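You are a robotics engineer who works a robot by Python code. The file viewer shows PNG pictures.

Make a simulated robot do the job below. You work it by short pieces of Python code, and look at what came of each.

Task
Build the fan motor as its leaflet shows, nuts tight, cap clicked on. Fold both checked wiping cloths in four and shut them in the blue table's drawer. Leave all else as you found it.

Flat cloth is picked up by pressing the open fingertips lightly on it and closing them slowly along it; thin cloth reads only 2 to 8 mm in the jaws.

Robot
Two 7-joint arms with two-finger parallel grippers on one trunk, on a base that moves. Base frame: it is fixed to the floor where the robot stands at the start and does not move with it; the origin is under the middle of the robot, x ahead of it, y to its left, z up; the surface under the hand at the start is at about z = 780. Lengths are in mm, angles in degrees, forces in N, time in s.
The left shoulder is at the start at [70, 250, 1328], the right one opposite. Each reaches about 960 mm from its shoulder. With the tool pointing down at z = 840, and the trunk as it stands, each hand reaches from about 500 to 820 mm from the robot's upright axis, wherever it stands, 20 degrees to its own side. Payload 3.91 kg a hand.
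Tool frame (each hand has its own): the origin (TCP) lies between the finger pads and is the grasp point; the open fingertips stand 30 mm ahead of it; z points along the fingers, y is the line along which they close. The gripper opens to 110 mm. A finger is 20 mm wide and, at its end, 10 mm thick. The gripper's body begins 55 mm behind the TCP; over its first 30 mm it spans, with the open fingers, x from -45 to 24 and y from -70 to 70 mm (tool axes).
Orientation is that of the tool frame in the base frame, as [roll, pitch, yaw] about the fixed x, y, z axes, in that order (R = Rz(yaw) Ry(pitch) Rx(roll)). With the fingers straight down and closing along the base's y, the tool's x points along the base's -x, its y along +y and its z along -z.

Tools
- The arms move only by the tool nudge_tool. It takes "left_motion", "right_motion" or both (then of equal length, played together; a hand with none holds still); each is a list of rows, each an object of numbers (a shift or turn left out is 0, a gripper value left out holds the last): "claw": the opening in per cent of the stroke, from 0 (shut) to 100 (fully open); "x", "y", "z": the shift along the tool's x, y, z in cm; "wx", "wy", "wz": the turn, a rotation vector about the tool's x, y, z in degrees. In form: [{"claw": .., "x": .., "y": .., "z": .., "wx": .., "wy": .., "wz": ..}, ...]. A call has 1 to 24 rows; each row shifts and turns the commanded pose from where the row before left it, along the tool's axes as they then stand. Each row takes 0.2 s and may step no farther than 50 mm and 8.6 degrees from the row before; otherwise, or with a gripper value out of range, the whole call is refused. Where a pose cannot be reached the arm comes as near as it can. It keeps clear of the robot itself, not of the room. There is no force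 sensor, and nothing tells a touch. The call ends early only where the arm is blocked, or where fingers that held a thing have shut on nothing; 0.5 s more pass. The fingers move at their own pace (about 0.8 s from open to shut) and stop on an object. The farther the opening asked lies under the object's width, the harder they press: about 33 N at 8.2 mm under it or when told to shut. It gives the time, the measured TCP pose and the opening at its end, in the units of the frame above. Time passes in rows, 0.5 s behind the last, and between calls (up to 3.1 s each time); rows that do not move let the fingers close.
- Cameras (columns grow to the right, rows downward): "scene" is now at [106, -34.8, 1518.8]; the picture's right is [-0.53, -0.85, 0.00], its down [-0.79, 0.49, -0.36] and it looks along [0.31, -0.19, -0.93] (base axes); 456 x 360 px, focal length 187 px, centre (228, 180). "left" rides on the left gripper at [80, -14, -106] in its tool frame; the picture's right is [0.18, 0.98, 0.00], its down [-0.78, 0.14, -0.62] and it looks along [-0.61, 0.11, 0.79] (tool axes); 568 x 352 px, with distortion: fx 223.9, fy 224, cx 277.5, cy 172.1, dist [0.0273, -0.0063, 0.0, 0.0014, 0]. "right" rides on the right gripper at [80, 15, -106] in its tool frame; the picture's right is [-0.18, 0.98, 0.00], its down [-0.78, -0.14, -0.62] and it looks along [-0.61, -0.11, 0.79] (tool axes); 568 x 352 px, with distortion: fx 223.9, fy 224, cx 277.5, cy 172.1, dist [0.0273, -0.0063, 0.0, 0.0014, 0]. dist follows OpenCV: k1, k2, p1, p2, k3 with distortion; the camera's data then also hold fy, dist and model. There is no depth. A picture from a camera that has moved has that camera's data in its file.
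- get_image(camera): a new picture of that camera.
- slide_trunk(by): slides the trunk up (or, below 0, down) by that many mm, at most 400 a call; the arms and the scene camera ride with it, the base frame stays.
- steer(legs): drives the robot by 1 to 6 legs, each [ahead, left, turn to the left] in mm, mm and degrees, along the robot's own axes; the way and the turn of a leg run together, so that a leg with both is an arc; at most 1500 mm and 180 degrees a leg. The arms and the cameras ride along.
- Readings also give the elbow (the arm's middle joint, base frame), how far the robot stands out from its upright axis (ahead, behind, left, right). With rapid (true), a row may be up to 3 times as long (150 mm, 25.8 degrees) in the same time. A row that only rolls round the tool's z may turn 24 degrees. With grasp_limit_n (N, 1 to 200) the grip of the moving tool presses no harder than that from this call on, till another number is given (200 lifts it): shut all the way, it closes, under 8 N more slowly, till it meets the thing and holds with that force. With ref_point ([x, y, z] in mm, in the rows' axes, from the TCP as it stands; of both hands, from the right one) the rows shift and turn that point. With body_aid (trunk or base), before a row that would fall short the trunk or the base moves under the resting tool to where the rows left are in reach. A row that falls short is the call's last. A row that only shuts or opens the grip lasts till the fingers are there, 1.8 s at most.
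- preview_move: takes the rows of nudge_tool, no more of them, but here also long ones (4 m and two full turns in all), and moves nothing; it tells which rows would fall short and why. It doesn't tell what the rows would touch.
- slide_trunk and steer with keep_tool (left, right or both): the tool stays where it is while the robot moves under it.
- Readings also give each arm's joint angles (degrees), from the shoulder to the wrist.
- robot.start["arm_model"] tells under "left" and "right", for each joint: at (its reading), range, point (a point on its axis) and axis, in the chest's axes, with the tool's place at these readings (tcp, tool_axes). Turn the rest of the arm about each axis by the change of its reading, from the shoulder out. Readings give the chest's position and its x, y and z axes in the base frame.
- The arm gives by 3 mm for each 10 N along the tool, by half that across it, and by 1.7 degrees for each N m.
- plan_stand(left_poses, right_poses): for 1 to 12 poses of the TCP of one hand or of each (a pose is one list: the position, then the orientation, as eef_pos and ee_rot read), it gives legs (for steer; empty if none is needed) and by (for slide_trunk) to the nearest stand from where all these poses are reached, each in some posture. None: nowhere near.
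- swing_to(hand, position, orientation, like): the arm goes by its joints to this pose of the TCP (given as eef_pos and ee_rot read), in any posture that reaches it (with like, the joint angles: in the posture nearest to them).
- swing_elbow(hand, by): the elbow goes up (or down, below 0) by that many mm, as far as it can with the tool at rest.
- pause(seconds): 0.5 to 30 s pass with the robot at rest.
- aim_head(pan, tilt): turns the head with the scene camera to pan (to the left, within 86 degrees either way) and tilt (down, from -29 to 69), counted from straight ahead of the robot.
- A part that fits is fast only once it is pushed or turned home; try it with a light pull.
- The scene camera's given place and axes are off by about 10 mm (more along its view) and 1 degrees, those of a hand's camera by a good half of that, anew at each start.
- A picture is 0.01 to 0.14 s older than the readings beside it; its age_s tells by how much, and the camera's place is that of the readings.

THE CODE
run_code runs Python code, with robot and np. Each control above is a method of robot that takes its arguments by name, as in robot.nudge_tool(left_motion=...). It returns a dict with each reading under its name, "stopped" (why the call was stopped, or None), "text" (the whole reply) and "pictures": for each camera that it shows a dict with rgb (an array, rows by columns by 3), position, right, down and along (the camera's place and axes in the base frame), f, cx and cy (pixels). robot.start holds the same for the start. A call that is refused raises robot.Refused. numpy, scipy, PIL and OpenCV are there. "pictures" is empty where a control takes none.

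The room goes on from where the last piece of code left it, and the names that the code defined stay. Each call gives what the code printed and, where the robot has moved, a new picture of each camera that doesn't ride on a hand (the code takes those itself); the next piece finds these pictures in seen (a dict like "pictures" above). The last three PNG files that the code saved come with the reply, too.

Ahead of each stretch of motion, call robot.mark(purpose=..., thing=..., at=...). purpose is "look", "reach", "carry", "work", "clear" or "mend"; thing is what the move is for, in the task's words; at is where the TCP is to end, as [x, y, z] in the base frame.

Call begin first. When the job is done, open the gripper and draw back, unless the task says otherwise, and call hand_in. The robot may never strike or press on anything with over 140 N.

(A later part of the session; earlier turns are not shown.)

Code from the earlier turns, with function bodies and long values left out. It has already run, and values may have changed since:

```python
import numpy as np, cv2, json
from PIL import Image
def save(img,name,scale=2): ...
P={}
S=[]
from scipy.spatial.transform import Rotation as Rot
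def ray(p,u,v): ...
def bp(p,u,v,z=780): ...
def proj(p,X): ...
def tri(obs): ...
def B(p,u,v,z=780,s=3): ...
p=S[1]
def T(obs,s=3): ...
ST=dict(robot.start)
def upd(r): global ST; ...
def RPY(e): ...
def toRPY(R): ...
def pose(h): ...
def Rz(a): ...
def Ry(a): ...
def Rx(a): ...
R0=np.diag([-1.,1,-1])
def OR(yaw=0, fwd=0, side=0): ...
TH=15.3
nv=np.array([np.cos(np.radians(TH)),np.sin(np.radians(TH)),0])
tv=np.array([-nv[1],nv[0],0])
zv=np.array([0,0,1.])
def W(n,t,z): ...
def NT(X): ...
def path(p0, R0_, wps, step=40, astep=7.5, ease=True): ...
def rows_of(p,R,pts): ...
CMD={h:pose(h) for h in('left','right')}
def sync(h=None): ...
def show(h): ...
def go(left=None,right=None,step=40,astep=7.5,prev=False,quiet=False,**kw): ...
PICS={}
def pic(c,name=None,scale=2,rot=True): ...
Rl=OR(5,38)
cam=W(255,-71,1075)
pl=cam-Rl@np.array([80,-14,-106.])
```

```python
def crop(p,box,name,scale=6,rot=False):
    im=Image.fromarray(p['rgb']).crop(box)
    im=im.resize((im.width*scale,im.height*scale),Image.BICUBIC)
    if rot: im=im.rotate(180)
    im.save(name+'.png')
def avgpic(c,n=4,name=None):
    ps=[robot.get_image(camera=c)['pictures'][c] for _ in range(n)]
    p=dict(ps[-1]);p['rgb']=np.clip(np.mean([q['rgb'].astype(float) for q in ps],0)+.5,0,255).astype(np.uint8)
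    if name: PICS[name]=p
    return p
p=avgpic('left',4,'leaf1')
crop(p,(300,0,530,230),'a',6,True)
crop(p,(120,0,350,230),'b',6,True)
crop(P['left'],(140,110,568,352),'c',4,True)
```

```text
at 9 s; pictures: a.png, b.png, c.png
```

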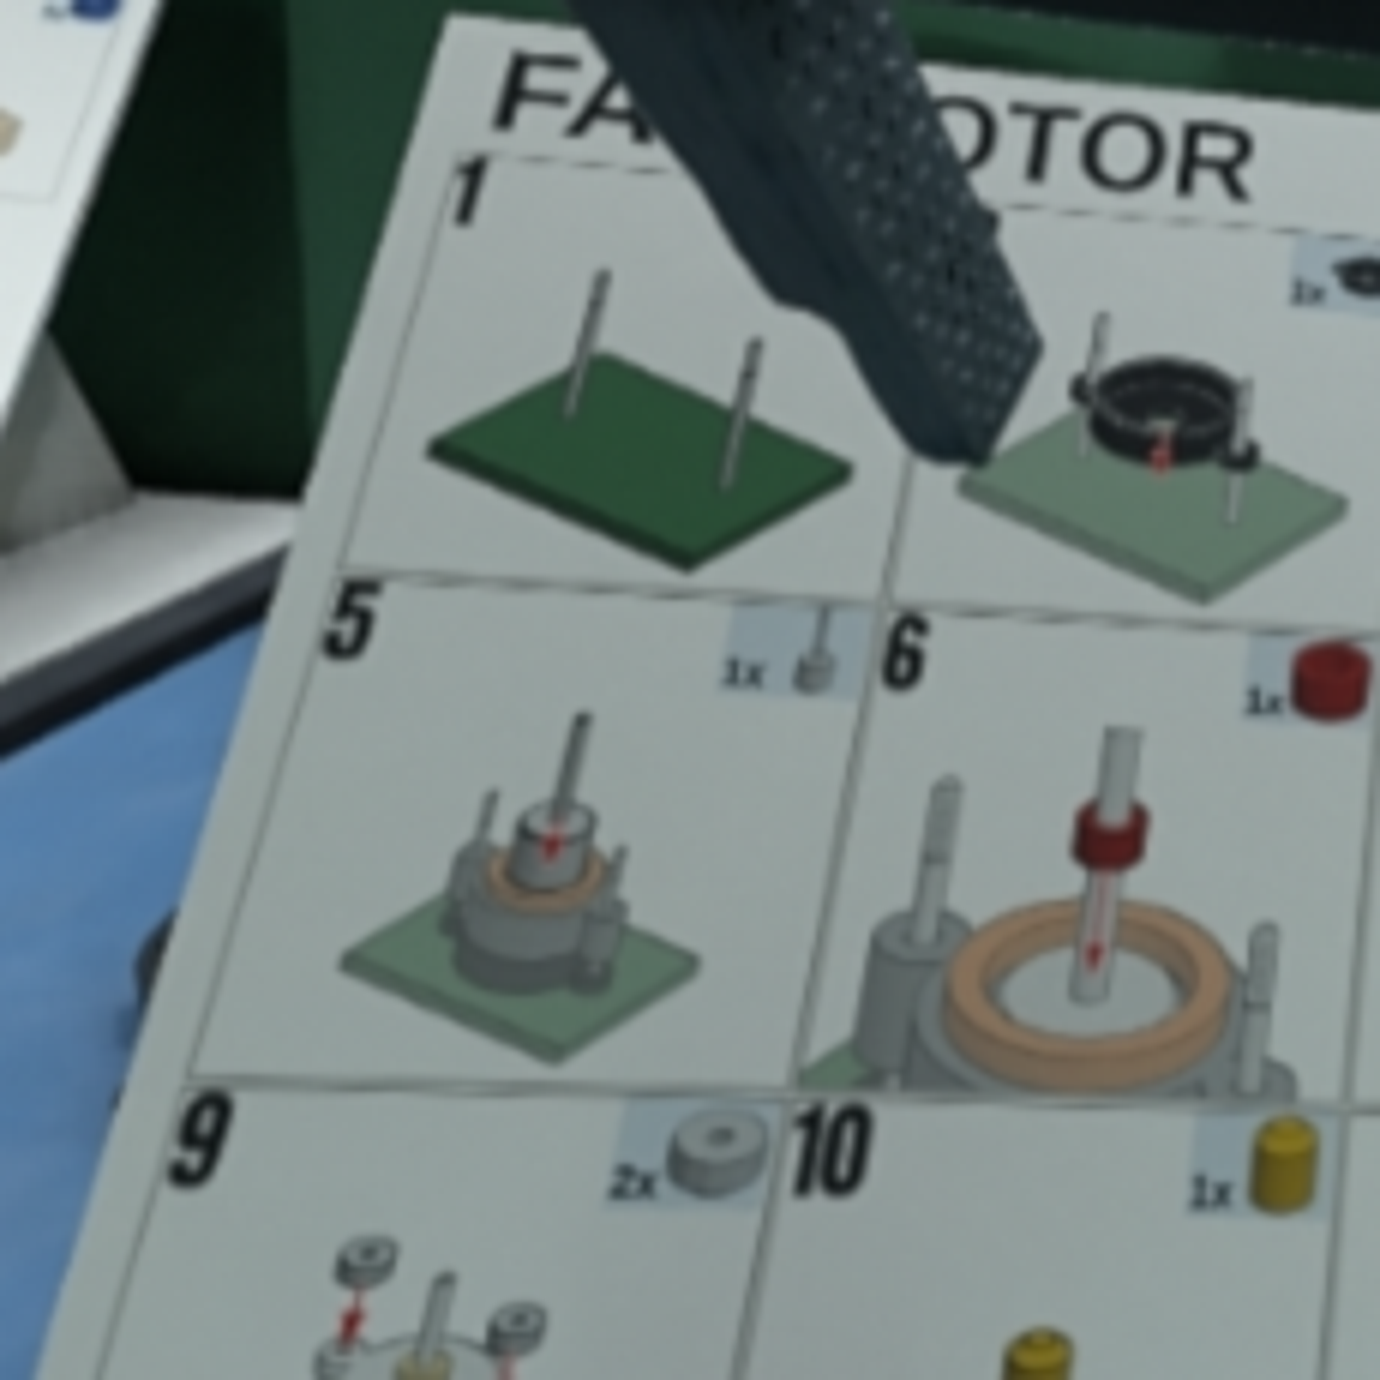

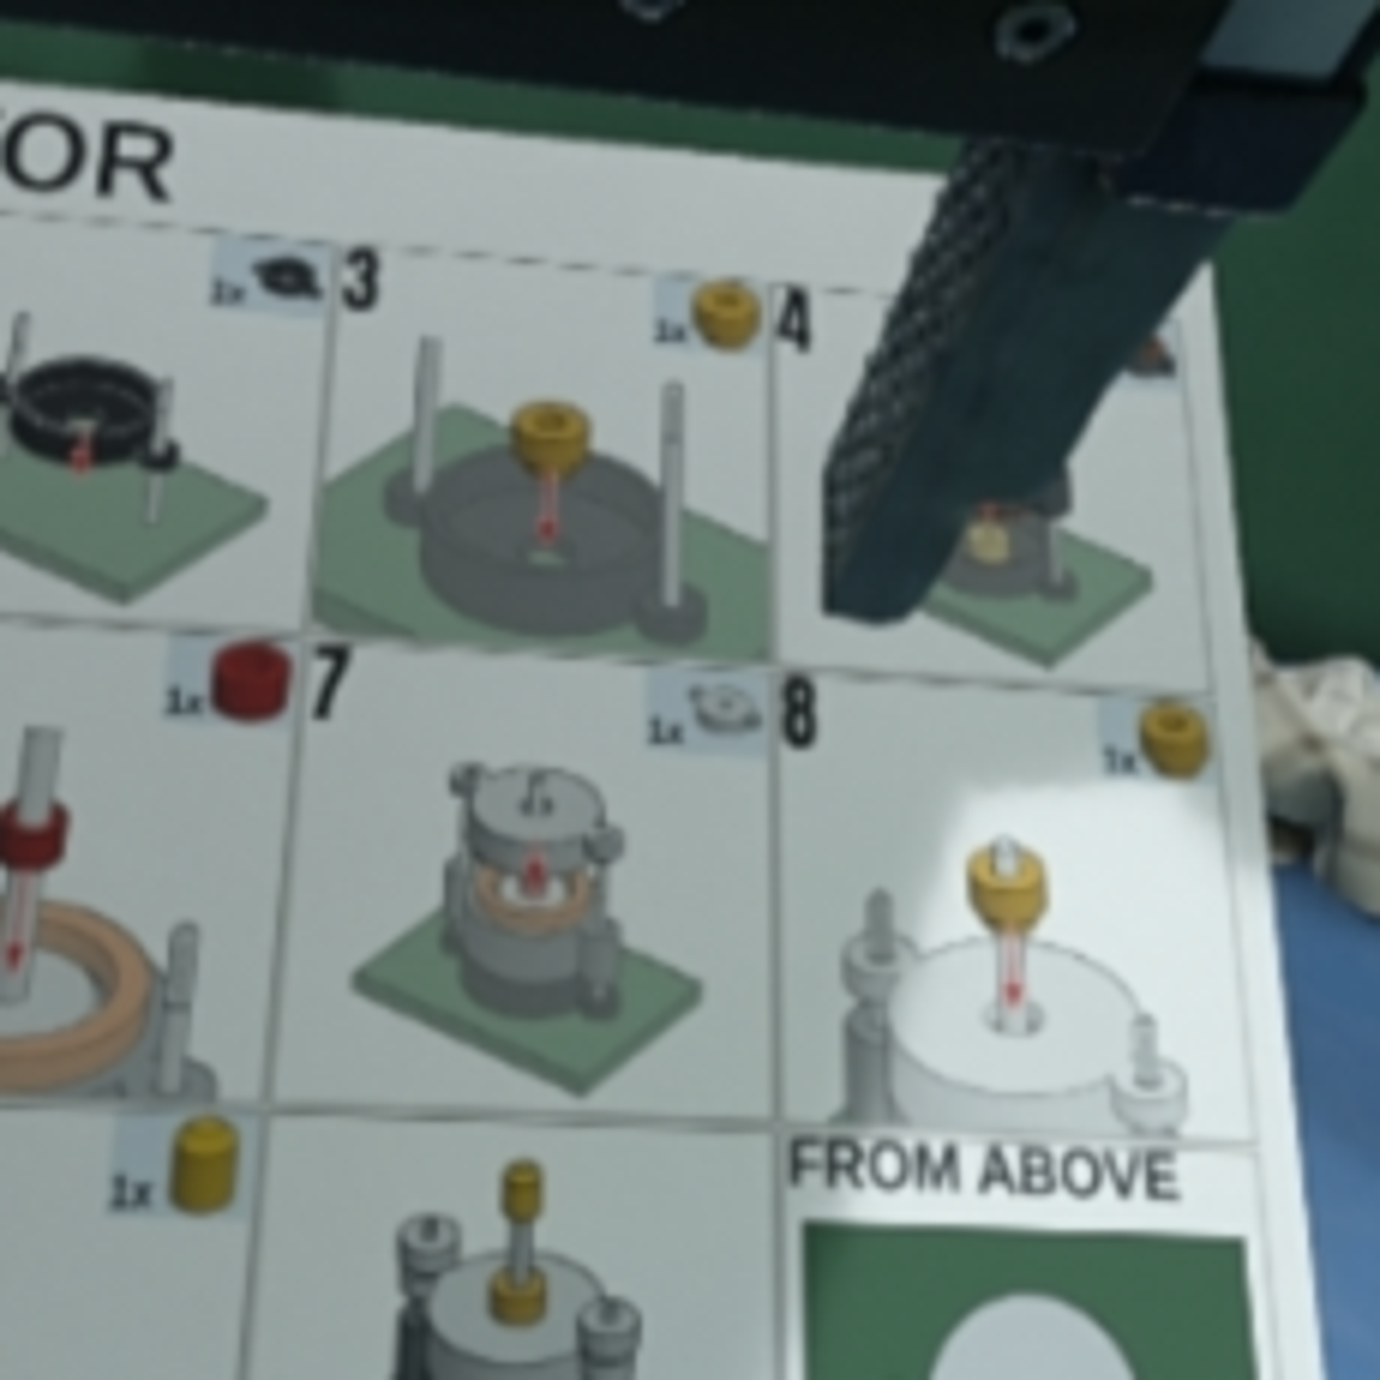

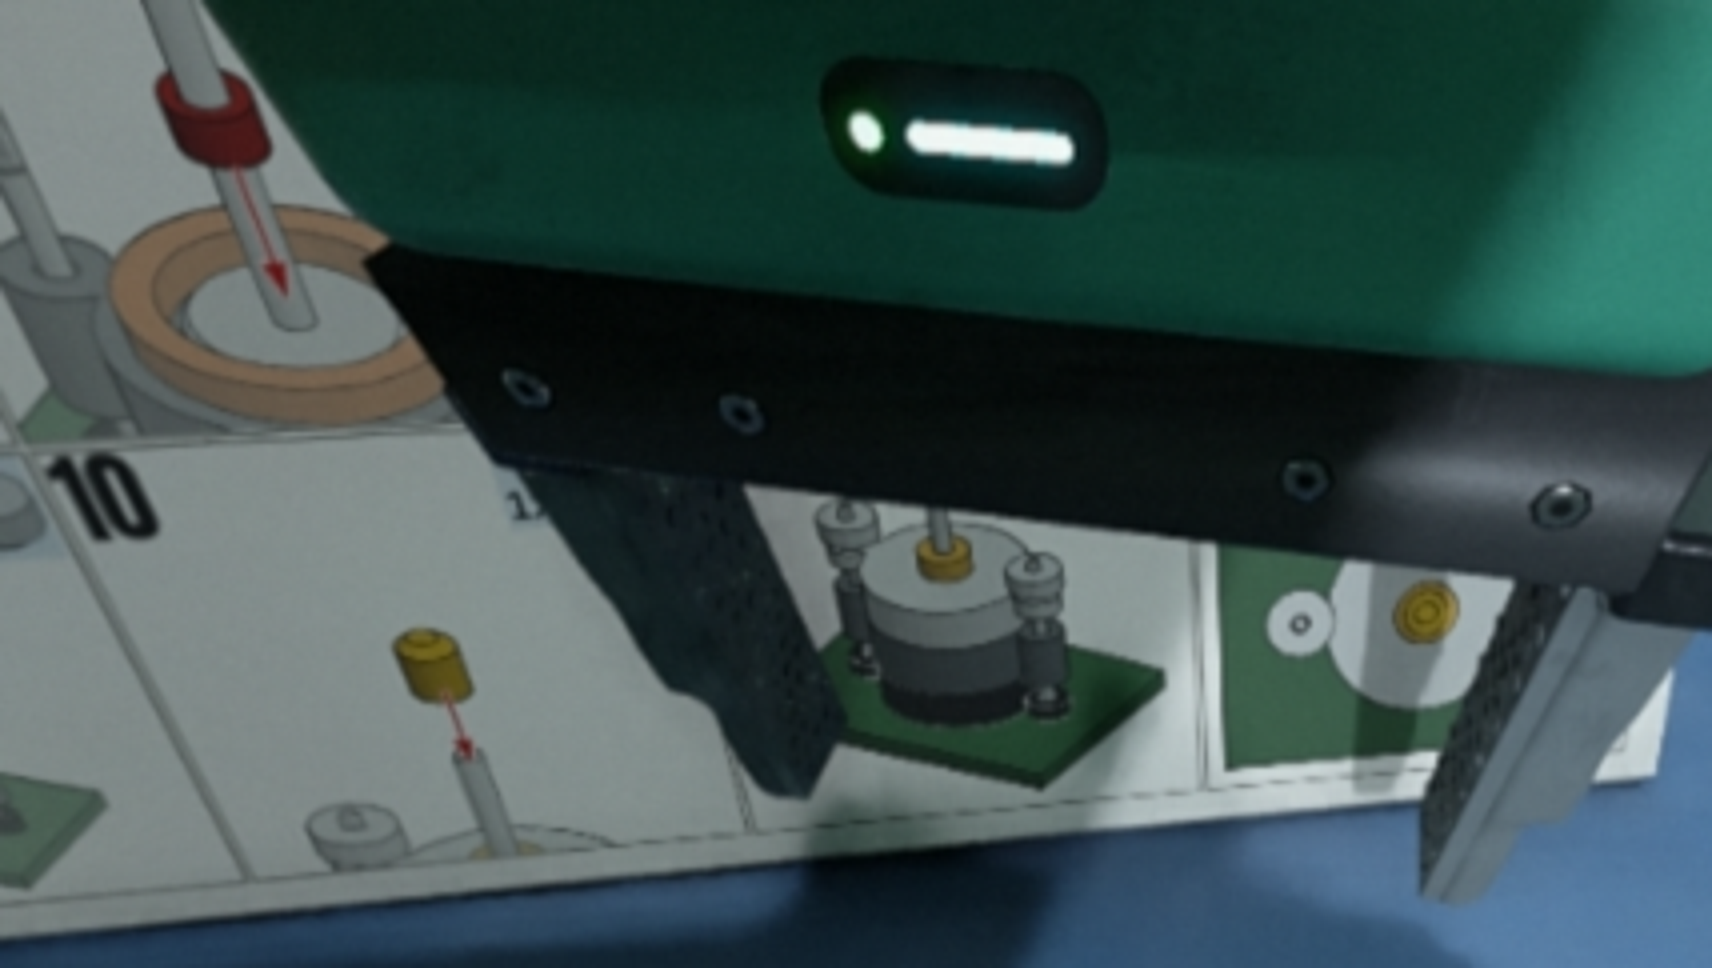

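```python
sc=PICS['sc1'];lf=PICS['leaf1']
def px(u,v,s=3): return ((u+.5)/s-.5,(v+.5)/s-.5)
X,res=tri([(lf,*px(1367,683)),(sc,*px(521,572)),(S[1],*px(420,628))]);print('TL',NT(X),res)
X,res=tri([(lf,147.3,185.3),(sc,*px(880,552)),(S[1],*px(778,549))]);print('TR',NT(X),res)
X,res=tri([(P['left'],*px(308,314,2)),(P['right'],*px(1080,555,2)),(sc,*px(866,765))]);print('BR',NT(X),res)
for n,(u,v) in dict(cardBL=(552,787),cardBR=(866,765),tBL=(448,538),tBR=(998,516),tF1=(765,920),tF2=(430,938),tR=(1140,755),tL=(345,900),p1=(501,777),p2=(515,862),p3=(386,914),p4=(378,820),s1=(481,826),s2=(408,856),stator=(955,765),cloth=(945,560),drL=(768,927),drR=(1140,903)).items():
    print(n,NT(B(sc,u,v)))
print('corner R',NT(bp(P['right'],*px(150,357,2))), NT(bp(P['right'],*px(860,0,2))))
AM=robot.start['arm_model']
def chest():
    return np.array(ST['chest position'],float),np.array(ST['chest axes'],float)
def fk(h,q,ch=None):
    m=AM[h];R=np.eye(3);t=np.zeros(3);pts=[];axs=[]
    for i in range(7):
        a=np.array(m['axis'][i]);a=a/np.linalg.norm(a);p=np.array(m['point'][i])
        pts.append(R@p+t);axs.append(R@a)
        Ri=Rot.from_rotvec(a*np.radians(q[i]-m['at'][i])).as_matrix()
        t=R@(p-Ri@p)+t;R=R@Ri
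    tcp=R@np.array(m['tcp'])+t;Rt=R@np.array(m['tool_axes']).T
    c,A=chest() if ch is None else ch
    A=A.T
    return A@tcp+c,A@Rt,np.array(pts)@A.T+c,np.array(axs)@A.T
for h in('left','right'):
    p,R,pts,_=fk(h,ST[h+'_joint angles']);print(p,ST[h+'_eef_pos'],toRPY(R),ST[h+'_ee_rot']);print(pts.round())
print(ST['chest position'],ST['stands out'])
for z in(150,250,350): print(B(sc,665,945,z))
```

```text
TL [ 570.2  146.  1046.8] [array([-1.5,  0.1]), array([ 0.3, -0.1]), array([-0.7,  0.5])]
TR [ 590.8 -289.1 1031.3] [array([2.1, 0.5]), array([ 0.5, -0.2]), array([0.3, 0.4])]
BR [ 445.8 -307.2  791.2] [array([-23.8,  26.5]), array([ 29.1, -73.5]), array([ 5. , -6.4])]
cardBL [419.4 142.4 780. ]
cardBR [ 425.3 -283.3  780. ]
tBL [889.4 386.  780. ]
tBR [ 887.6 -674.1  780. ]
tF1 [ 257. -118.  780.]
tF2 [260.5 262.6 780. ]
tR [ 417.4 -664.7  780. ]
tL [303.7 371.  780. ]
p1 [436.5 212.3 780. ]
p2 [332.6 177.5 780. ]
p3 [287.2 318.5 780. ]
p4 [391.  360.6 780. ]
s1 [376.2 226.8 780. ]
s2 [347.2 310.4 780. ]
stator [ 418.  -404.7  780. ]
cloth [ 782.4 -528.2  780. ]
drL [ 249.9 -121.2  780. ]
drR [ 248.5 -558.4  780. ]
corner R [ 252.9 -675.2  780. ] [ 251.5 -397.7  780. ]
[ 387.85246602   26.27485965 1042.48061999] [390.9, 24.6, 1040.9] [-179.98033462   38.3059392  -175.06315973] [179.9, 38.2, -175.1]
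[[  70.  175. 1329.]
 [  70.  250. 1329.]
 [ 169.  288. 1273.]
 [ 406.  357. 1138.]
 [ 373.  242. 1149.]
 [ 271.   16. 1192.]
 [ 304.   19. 1148.]]
[ 409.6876394  -407.22125666  824.39407076] [411.5, -408.3, 821.9] [-1.79772352e+02 -9.75657800e-02 -1.79676522e+02] [-179.9, -0.3, -179.7]
[[  70. -174. 1329.]
 [  70. -250. 1329.]
 [  65. -340. 1251.]
 [  71. -548. 1062.]
 [ 183. -512. 1037.]
 [ 410. -407. 1014.]
 [ 410. -407.  959.]]
[3.5, -1.5, 1328.8] [490.0, 290.0, 430.0, 640.0]
[305.  96. 150.]
[293.  91. 250.]
[282.  85. 350.]
at 9 s; pictures: none, as the robot has not moved
```

```python
from scipy.optimize import least_squares
def chest_at(n,t,head,z): 
    return W(n,t,z),Rz(head).T
def ik(h,p,R,ch=None,q0=None,elbz=None,wq=0.02):
    m=AM[h];lo=np.array(m['range'])[:,0];hi=np.array(m['range'])[:,1]
    q0=np.clip(np.array(ST[h+'_joint angles'] if q0 is None else q0,float),lo+1,hi-1)
    def f(q):
        pp,RR,pts,_=fk(h,q,ch)
        r=[pp-p,200*Rot.from_matrix(RR@R.T).as_rotvec(),wq*(q-q0)]
        if elbz is not None: r.append([0.05*(pts[3][2]-elbz)])
        return np.concatenate(r)
    s=least_squares(f,q0,bounds=(lo,hi))
    pp,RR,pts,_=fk(h,s.x,ch)
    return s.x,np.linalg.norm(s.fun[:6]),pts
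def card_clear(pts):
    # distance of upper arm / forearm axis to the card's top edge
    best=1e9
    for a,b in((pts[1],pts[3]),(pts[3],pts[5])):
        for s in np.linspace(0,1,30):
            X=NT(a+(b-a)*s)
            best=min(best,np.linalg.norm([X[0]-578,X[1]-np.clip(X[1],-290,146),X[2]-1042]))
    return best
for nn,tt,hd,zz in[(20,60,TH+45,1400),(20,20,TH+45,1430),(30,60,TH+55,1430)]:
    ch=chest_at(nn,tt,hd,zz);print('stand',nn,tt,hd,zz)
    for nm,X,yw in[('jig',(362,268,820),TH+109),('jighi',(362,268,980),TH+109),('stator',(418,-405,820),TH),('stand',(820,120,820),TH+30),('stand2',(820,-120,820),TH+30),('front',(741,279,815),TH+60),('rear',(605,217,815),TH+30)]:
        q,e,pts=ik('right',W(*X),OR(yw),ch,q0=[20,50,-30,90,40,-70,0],elbz=1250)
        print(nm,q.round(),round(e,1),NT(pts[3]),round(card_clear(pts)))
```

```text
stand 20 60 60.3 1400
jig [  67.   22. -127.   99.   54.  -53.   33.] 0.0 [ 579.7   77.7 1241.7] 137
jighi [  63.   34. -100.  119.   58.  -80.   26.] 0.0 [ 6.0540e+02 -1.1000e+00  1.2454e+03] 186
stator [   8.   87. -116.   96.  117.   20.   18.] 0.3 [ 522.2 -352.3 1361.3] 177
stand [ 57.  45. -96.  47.  93. -52.  17.] 0.0 [ 607.2  -82.3 1236. ] 154
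stand2 [ 28.  65. -64.  56.  88. -51.   1.] 0.0 [ 561.5 -250.4 1241.3] 138
front [  63.   29. -108.   46.   95.  -51.    4.] 0.0 [ 593.9   28.4 1234.9] 119
rear [  59.   43. -106.   82.   68.  -52.   65.] 0.0 [ 609.3  -69.3 1240.3] 33
stand 20 20 60.3 1430
jig [  62.   18. -122.   89.   57.  -53.   26.] 0.0 [ 556.1   53.8 1241.8] 145
jighi [ 59.  29. -97. 110.  57. -80.  22.] 0.0 [ 585.7  -17.5 1245.7] 190
stator [-66.  77. -26.  96. -12. -12. 136.] 0.4 [ 460.9 -439.6 1376. ] 195
stand [ 54.  35. -92.  33.  94. -53.  12.] 0.1 [ 587.2  -64.2 1231.9] 144
stand2 [ 31.  58. -64.  50.  85. -52.   2.] 0.0 [ 563.6 -254.4 1241.3] 138
front [  58.   17. -102.   24.   97.  -54.   -7.] 0.1 [ 544.6   52.3 1222.8] 99
rear [  56.   36. -103.   72.   70.  -52.   61.] 0.0 [ 592.5  -68.9 1240.4] 30
stand 30 60 70.3 1430
jig [  59.   31. -122.  101.   46.  -54.   39.] 0.0 [ 599.3  101.  1240.4] 131
jighi [ 52.  44. -94. 123.  50. -80.  29.] 0.0 [ 623.3   16.2 1244.9] 183
stator [  15.   70. -147.   88.  116.   44.   43.] 0.1 [ 588.6 -223.  1283.8] 127
stand [ 36.  56. -71.  53.  83. -52.  20.] 0.0 [ 618.6  -88.5 1240.9] 161
stand2 [ -7.  64. -24.  56.  83. -50.  -2.] 0.0 [ 560.5 -235.8 1247.7] 140
front [ 51.  43. -91.  54.  82. -51.   9.] 0.0 [ 619.9   18.6 1239.2] 129
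rear [ 41.  54. -88.  85.  60. -52.  67.] 0.0 [ 621.5  -68.4 1240.8] 35
at 9 s; pictures: none, as the robot has not moved
```

```python
for nn,tt,hd,zz in[(30,-100,TH-35,1400),(30,-130,TH-45,1400),(30,-60,TH-35,1430)]:
    ch=chest_at(nn,tt,hd,zz);print('stand',nn,tt,hd,zz, NT(ch[0]+ch[1].T@np.array([70,250,0])))
    for nm,X,yw in[('jig',(362,268,820),TH+19),('jighi',(362,268,980),TH+19),('jighi2',(362,268,980),TH+109),('jighi3',(362,268,980),TH-71),('stator',(418,-405,820),TH-30),('stand',(820,120,820),TH-30),('stand2',(820,-120,820),TH-30),('front',(741,279,815),TH),('rear',(605,217,815),TH),('over',(580,0,1110),TH)]:
        q,e,pts=ik('left',W(*X),OR(yw),ch,q0=[30,40,-60,90,40,-70,50],elbz=1250)
        print(nm,q.round(),round(e,1),NT(pts[3]),round(card_clear(pts)))
crop(S[2],(270,220,400,340),'a',10)
crop(S[1],(90,170,240,350),'b',7)
```

```text
stand 30 -100 -19.7 1400 [ 230.7   64.6 1400. ]
jig [-13.  85. -78. 113.  -0. -28. 143.] 0.3 [ 450.4  397.5 1345.4] 247
jighi [  95.  147. -141.  135.   49.  -62.   55.] 0.5 [  93.3  442.3 1354.7] 278
jighi2 [  95.  147. -141.  135.   49.  -62.  145.] 0.5 [  93.3  442.3 1354.7] 278
jighi3 [-66. 122. -45. 135. -40. -39. 111.] 0.4 [ 581.1  246.9 1467.4] 277
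stator [  68.    3. -124.   73.   75.  -52.   87.] 0.0 [ 532.4 -140.6 1242.9] 130
stand [ 47.  57. -85.  52.  91. -51.  -2.] 0.0 [ 555.6  237.3 1241.6] 141
stand2 [  62.   34. -106.   42.   98.  -52.   14.] 0.1 [ 594.7   67.2 1236.9] 149
front [  9.  69. -46.  62.  86. -49.  19.] 0.0 [ 471.4  349.1 1249.3] 178
rear [-26.  68. -16.  92.  62. -50.  45.] 0.0 [ 398.4  399.7 1252.3] 85
over [  6.  68. -13. 129.  69. -99.  76.] 0.0 [ 470.9  350.6 1251.2] 241
stand 30 -130 -29.7 1400 [ 256.3   -2.7 1400. ]
jig [-65.  81. -36. 108. -28. -25. 172.] 0.4 [ 490.2  322.  1353. ] 234
jighi [  23.  112. -127.  129.  -33.  -22.  172.] 1.0 [ 477.3  312.7 1518.3] 279
jighi2 [-66. 110. -59. 129. 124.  45. 123.] 0.3 [ 605.1  192.1 1438.6] 269
jighi3 [-66. 110. -59. 129. -56. -45. 123.] 0.3 [ 605.1  192.2 1438.6] 269
stator [  67.   19. -122.   87.   65.  -52.   98.] 0.0 [ 582.2 -168.7 1243.4] 113
stand [ 16.  68. -52.  57.  90. -50.  -5.] 0.0 [ 553.9  220.  1247.6] 140
stand2 [ 51.  54. -90.  57.  88. -51.  19.] 0.0 [ 614.1   82.5 1242.1] 160
front [-32.  66.  -3.  61.  88. -49.  10.] 0.0 [ 464.2  307.8 1249.6] 165
rear [-54.  54.  16.  91.  63. -50.  34.] 0.0 [ 363.5  355.9 1249.2] 83
over [ 136.  119. -142.  134.   69.  -98.   68.] 0.0 [ 425.6  333.9 1256.5] 248
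stand 30 -60 -19.7 1430 [ 230.7  104.6 1430. ]
jig [-59.  37.   7. 111.  31. -52.  64.] 0.0 [ 154.2  458.3 1250.5] 250
jighi [  76.  116. -147.  135.   31.  -43.   97.] 0.5 [ 303.5  501.2 1451.8] 279
jighi2 [  83.  124. -147.  135.   41.  -47.  172.] 10.4 [ 247.5  508.3 1438.1] 280
jighi3 [  76.  116. -147.  135.   31.  -43.    7.] 0.5 [ 303.8  501.1 1451.9] 279
stator [  63.   -3. -122.   59.   79.  -52.   79.] 0.0 [ 493.6 -126.  1241.7] 143
stand [ 45.  51. -82.  46.  89. -51.  -1.] 0.0 [ 557.1  239.9 1241.9] 142
stand2 [  58.   24. -102.   25.  100.  -53.    7.] 0.1 [ 569.    42.5 1228.9] 135
front [ 13.  64. -48.  60.  81. -49.  22.] 0.0 [ 476.2  366.1 1249. ] 183
rear [-14.  65. -30.  89.  58. -50.  50.] 0.0 [ 414.1  415.8 1252.5] 85
over [ 16.  63. -26. 125.  64. -99.  78.] 0.0 [ 488.3  355.6 1251.2] 240
at 9 s; pictures: a.png, b.png
```

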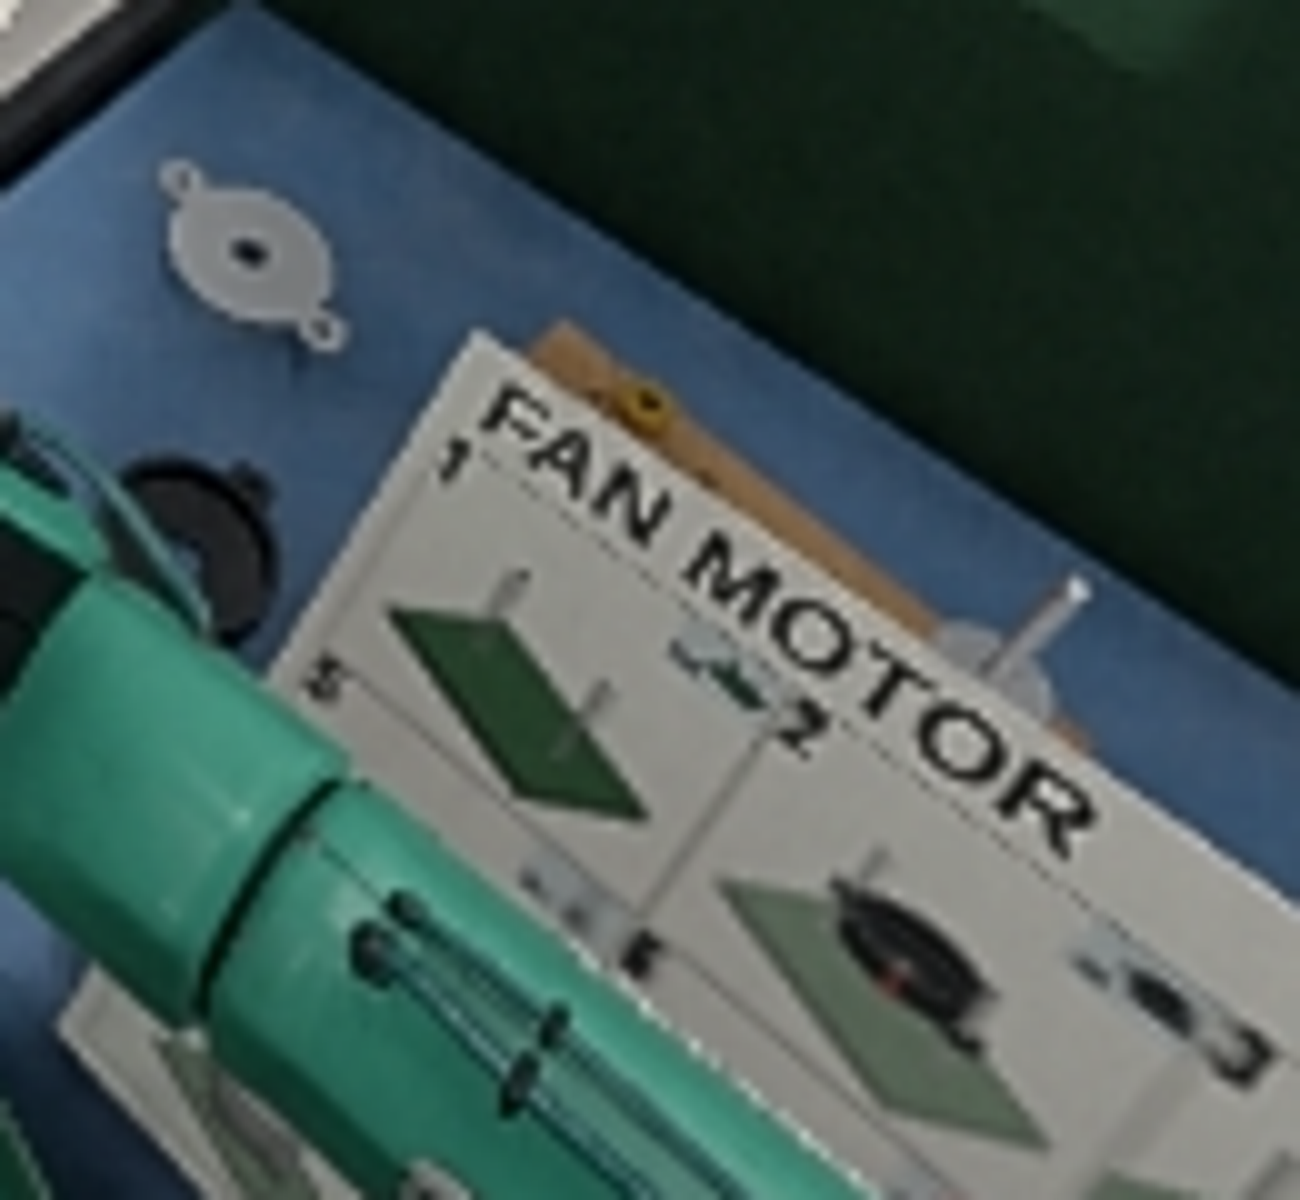

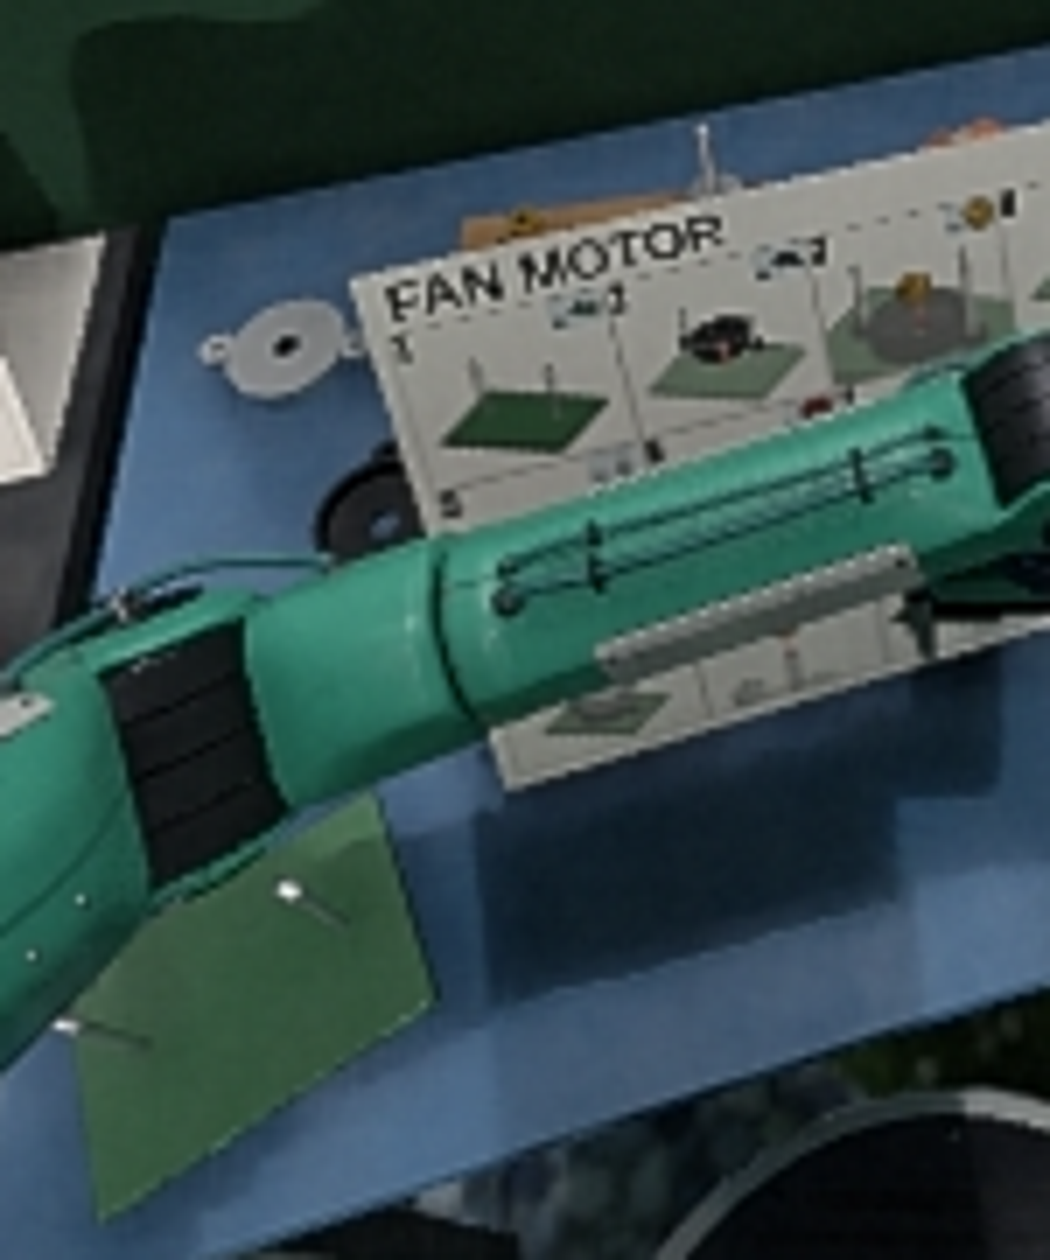

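```python
robot.mark(purpose='look',thing='the motor parts behind the leaflet',at=list(W(650,110,1125)))
upd(robot.slide_trunk(by=80));sync();show('left');show('right');print(ST['chest position'])
r=go(left=[(W(650,110,1125),OR(TH-10,0),None)],prev=True)
```

```text
left pos [ 391.    25.3 1120.2] NT [ 383.8  -78.8 1120.2] rpy [179.9, 38.1, -175.1] w 110.0 | meas-cmd [0. 0. 0.] [0. 0. 0.] q [60.9, 18.4, -94.3, 134.3, 24.0, -115.5, 107.9] elb [406.0, 357.0, 1219.0]
right pos [ 411.8 -408.1  901.5] NT [ 289.5 -502.3  901.5] rpy [-179.9, -0.3, -179.7] w 110.0 | meas-cmd [0. 0. 0.] [0. 0. 0.] q [-3.9, 49.1, -18.0, 107.3, 44.2, -85.1, 24.6] elb [70.9, -548.0, 1141.1]
[4.0, -1.7, 1407.9]
9 rows: every row is in reach
at 11 s; pictures: scene
```

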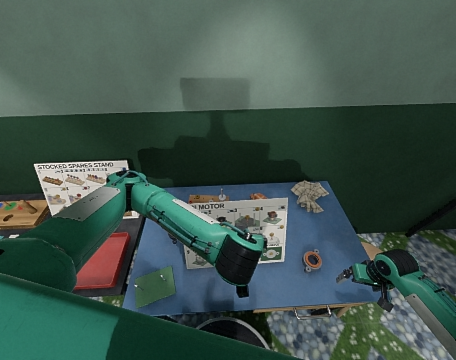

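```python
go(left=[(W(650,110,1125),OR(TH-10,0),None)])
p=avgpic('left',3,'over1');crop(p,(0,0,568,260),'a',3,True)
pic('scene','sc2',3)
```

```text
left pos [ 597.3  278.1 1125.1] NT [ 649.5  110.6 1125.1] rpy [-179.7, 0.0, -174.7] w 110.0 | meas-cmd [-0.6  0.5  0.1] [-0.3 -0.   0. ] q [70.4, 49.4, -76.6, 98.8, 77.3, -89.8, 53.2] elb [331.0, 541.0, 1319.9]
at 13 s; pictures: scene, a.png, sc2.png
```

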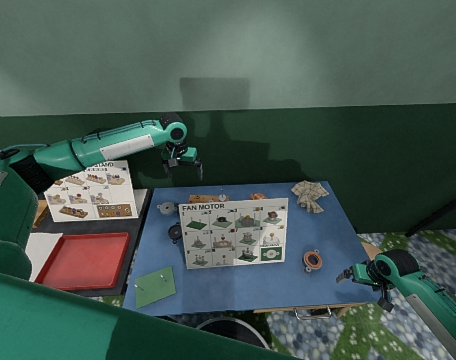

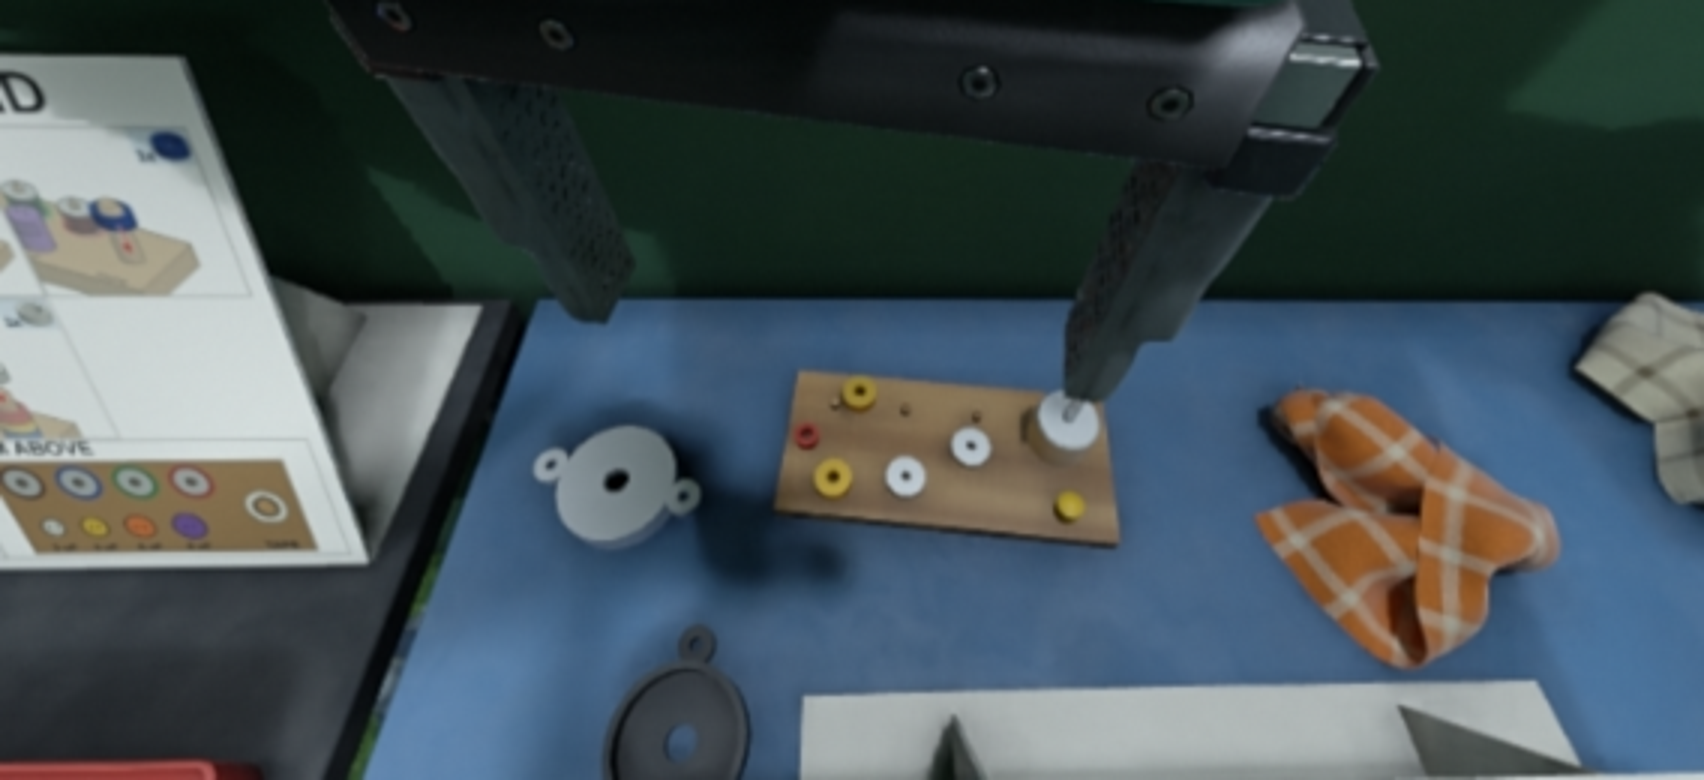

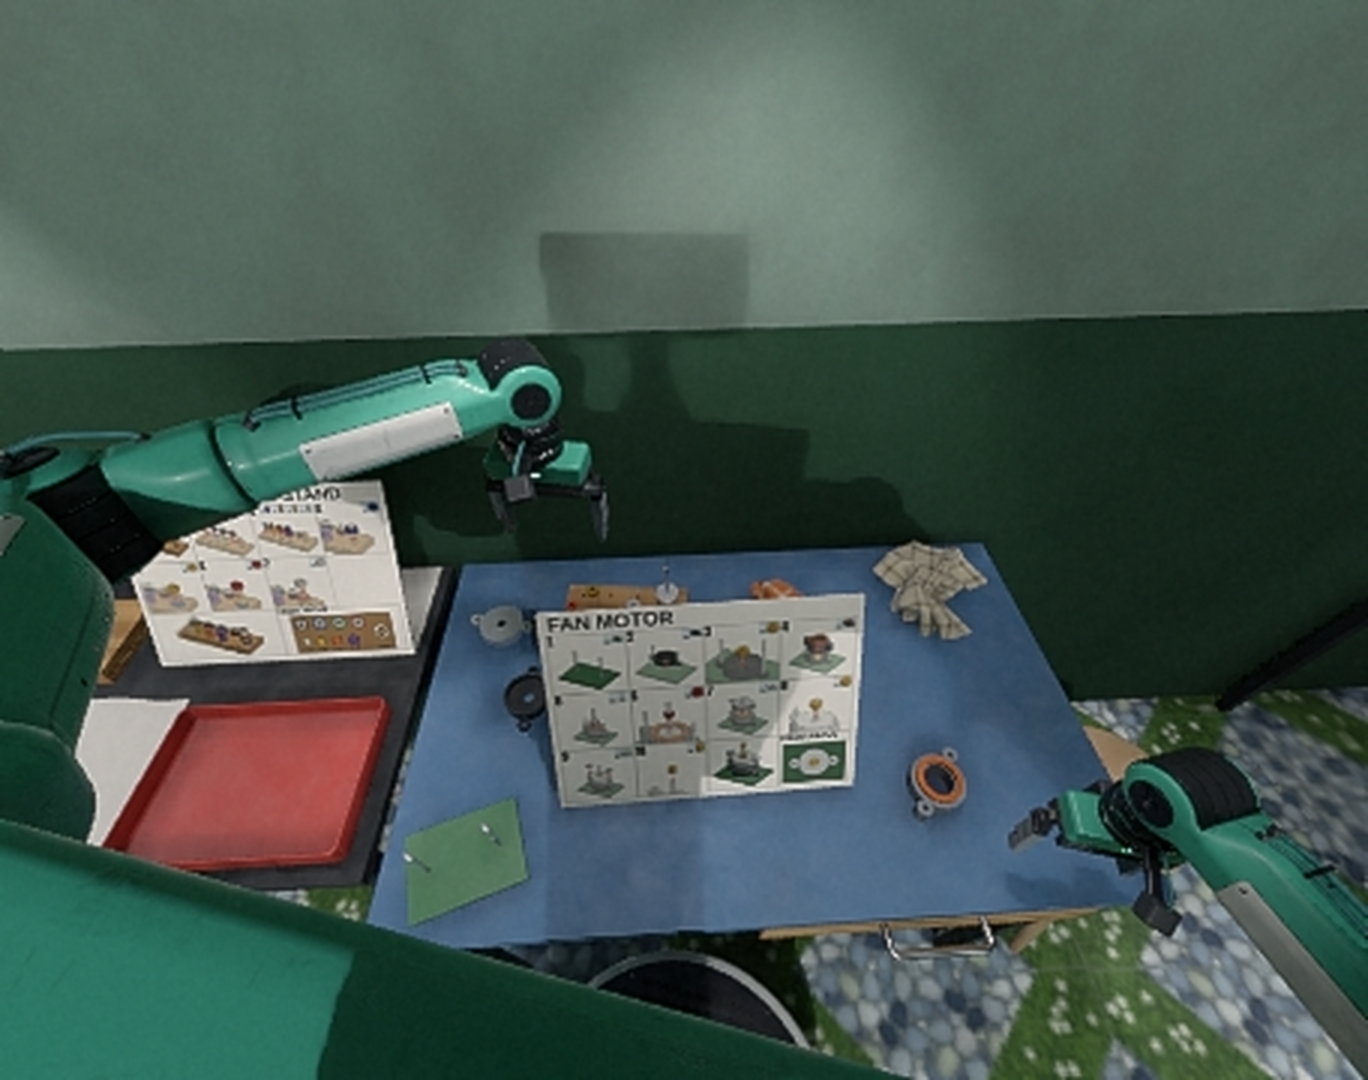

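```python
def cp(U,V,box=(0,0,568,260),s=3,rot=True):
    if rot: return (box[2]-(U+.5)/s-.5, box[3]-(V+.5)/s-.5)
    return (box[0]+(U+.5)/s-.5, box[1]+(V+.5)/s-.5)
o=PICS['over1'];sc2=PICS['sc2']
for n,(U,V,z) in dict(bushA=(859,391,815),bushB=(833,477,815),red=(806,434,810),nutA=(905,476,815),nutB=(970,445,815),cap=(1070,506,820),rotor=(1068,420,840),r1=(799,371,795),r2=(777,510,795),r3=(1119,543,795),front=(616,480,805),fe1=(550,465,805),fe2=(683,496,805),rear=(682,741,782),re1=(697,645,790),foot1=(804,697,782),foot2=(1537,681,782),tBL=(538,299,780),tB2=(1500,302,780),oc=(1259,517,780),oc2=(1410,665,780),oc3=(1555,535,780),oc4=(1290,395,780)).items():
    print(n,NT(bp(o,*cp(U,V),z)))
for n,(a,b) in dict(bushA=((859,391),(592,592)),front=((616,480),(503,622)),rear=((682,741),(527,697)),tBL=((538,299),(461,565)),rotor=((1068,420),(667,593))).items():
    X,res=tri([(o,*cp(*a)),(sc2,*px(*b))]);print(n,NT(X),res)
crop(o,(170,60,340,150),'a',9,True)
```

```text
bushA [781.3 116.8 815. ]
bushB [721.9 132.3 815. ]
red [752.4 151.5 810. ]
nutA [722.8  87.1 815. ]
nutB [743.3  44.4 815. ]
cap [703.4 -11.7 820. ]
rotor [749.6 -14.2 840. ]
r1 [807.4 161.1 795. ]
r2 [708.  168.1 795. ]
r3 [689.4 -45.3 795. ]
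front [723.5 270.7 805. ]
fe1 [733.3 315.2 805. ]
fe2 [713.3 226.5 805. ]
rear [590.5 209.6 782. ]
re1 [634.1 207.4 790. ]
foot1 [610.1 145.2 782. ]
foot2 [ 621.9 -268.4  782. ]
tBL [880.3 377.7 780. ]
tB2 [ 883.4 -398.9  780. ]
oc [ 710.9 -145.8  780. ]
oc2 [ 629.  -202.3  780. ]
oc3 [ 702.2 -330.1  780. ]
oc4 [ 798.8 -199.7  780. ]
bushA [784.2 116.5 809.9] [array([-0.2,  0.1]), array([-0.1,  0.1])]
front [716.6 263.6 824. ] [array([-0., -0.]), array([0., 0.])]
rear [589.8 209.8 791.3] [array([ 1.5, -0.2]), array([ 0.5, -0. ])]
tBL [875.4 374.8 792.5] [array([1.5, 1.3]), array([0.6, 0.5])]
rotor [757.1 -19.9 828.7] [array([-0.9,  1.1]), array([-0.3,  0.4])]
at 13 s; pictures: a.png
```

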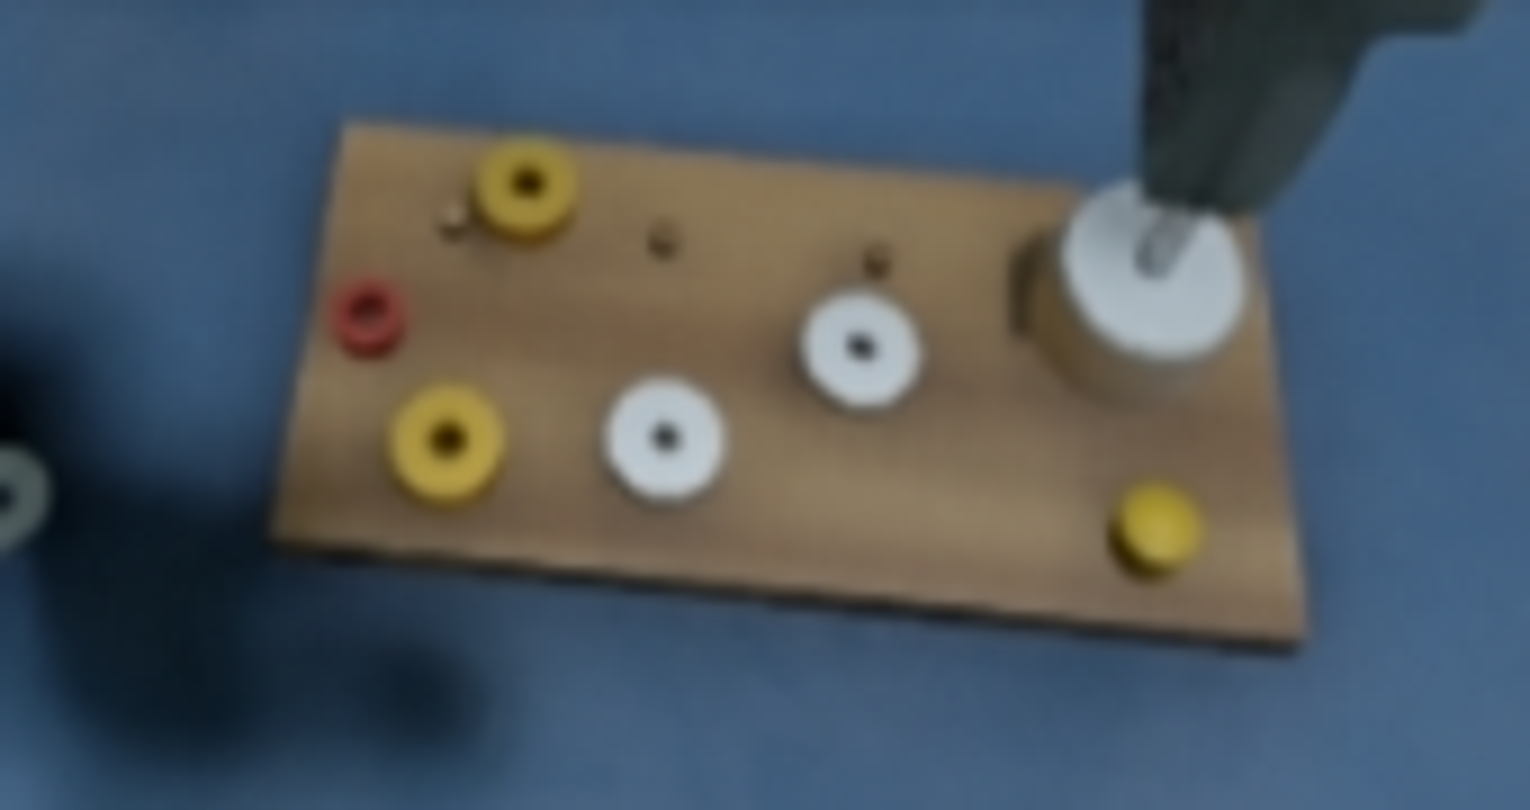

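```python
sc2=avgpic('scene',4,'sc2')
crop(sc2,(125,255,185,315),'a',20)
crop(sc2,(180,195,295,275),'b',12)
```

```text
at 13 s; pictures: a.png, b.png
```

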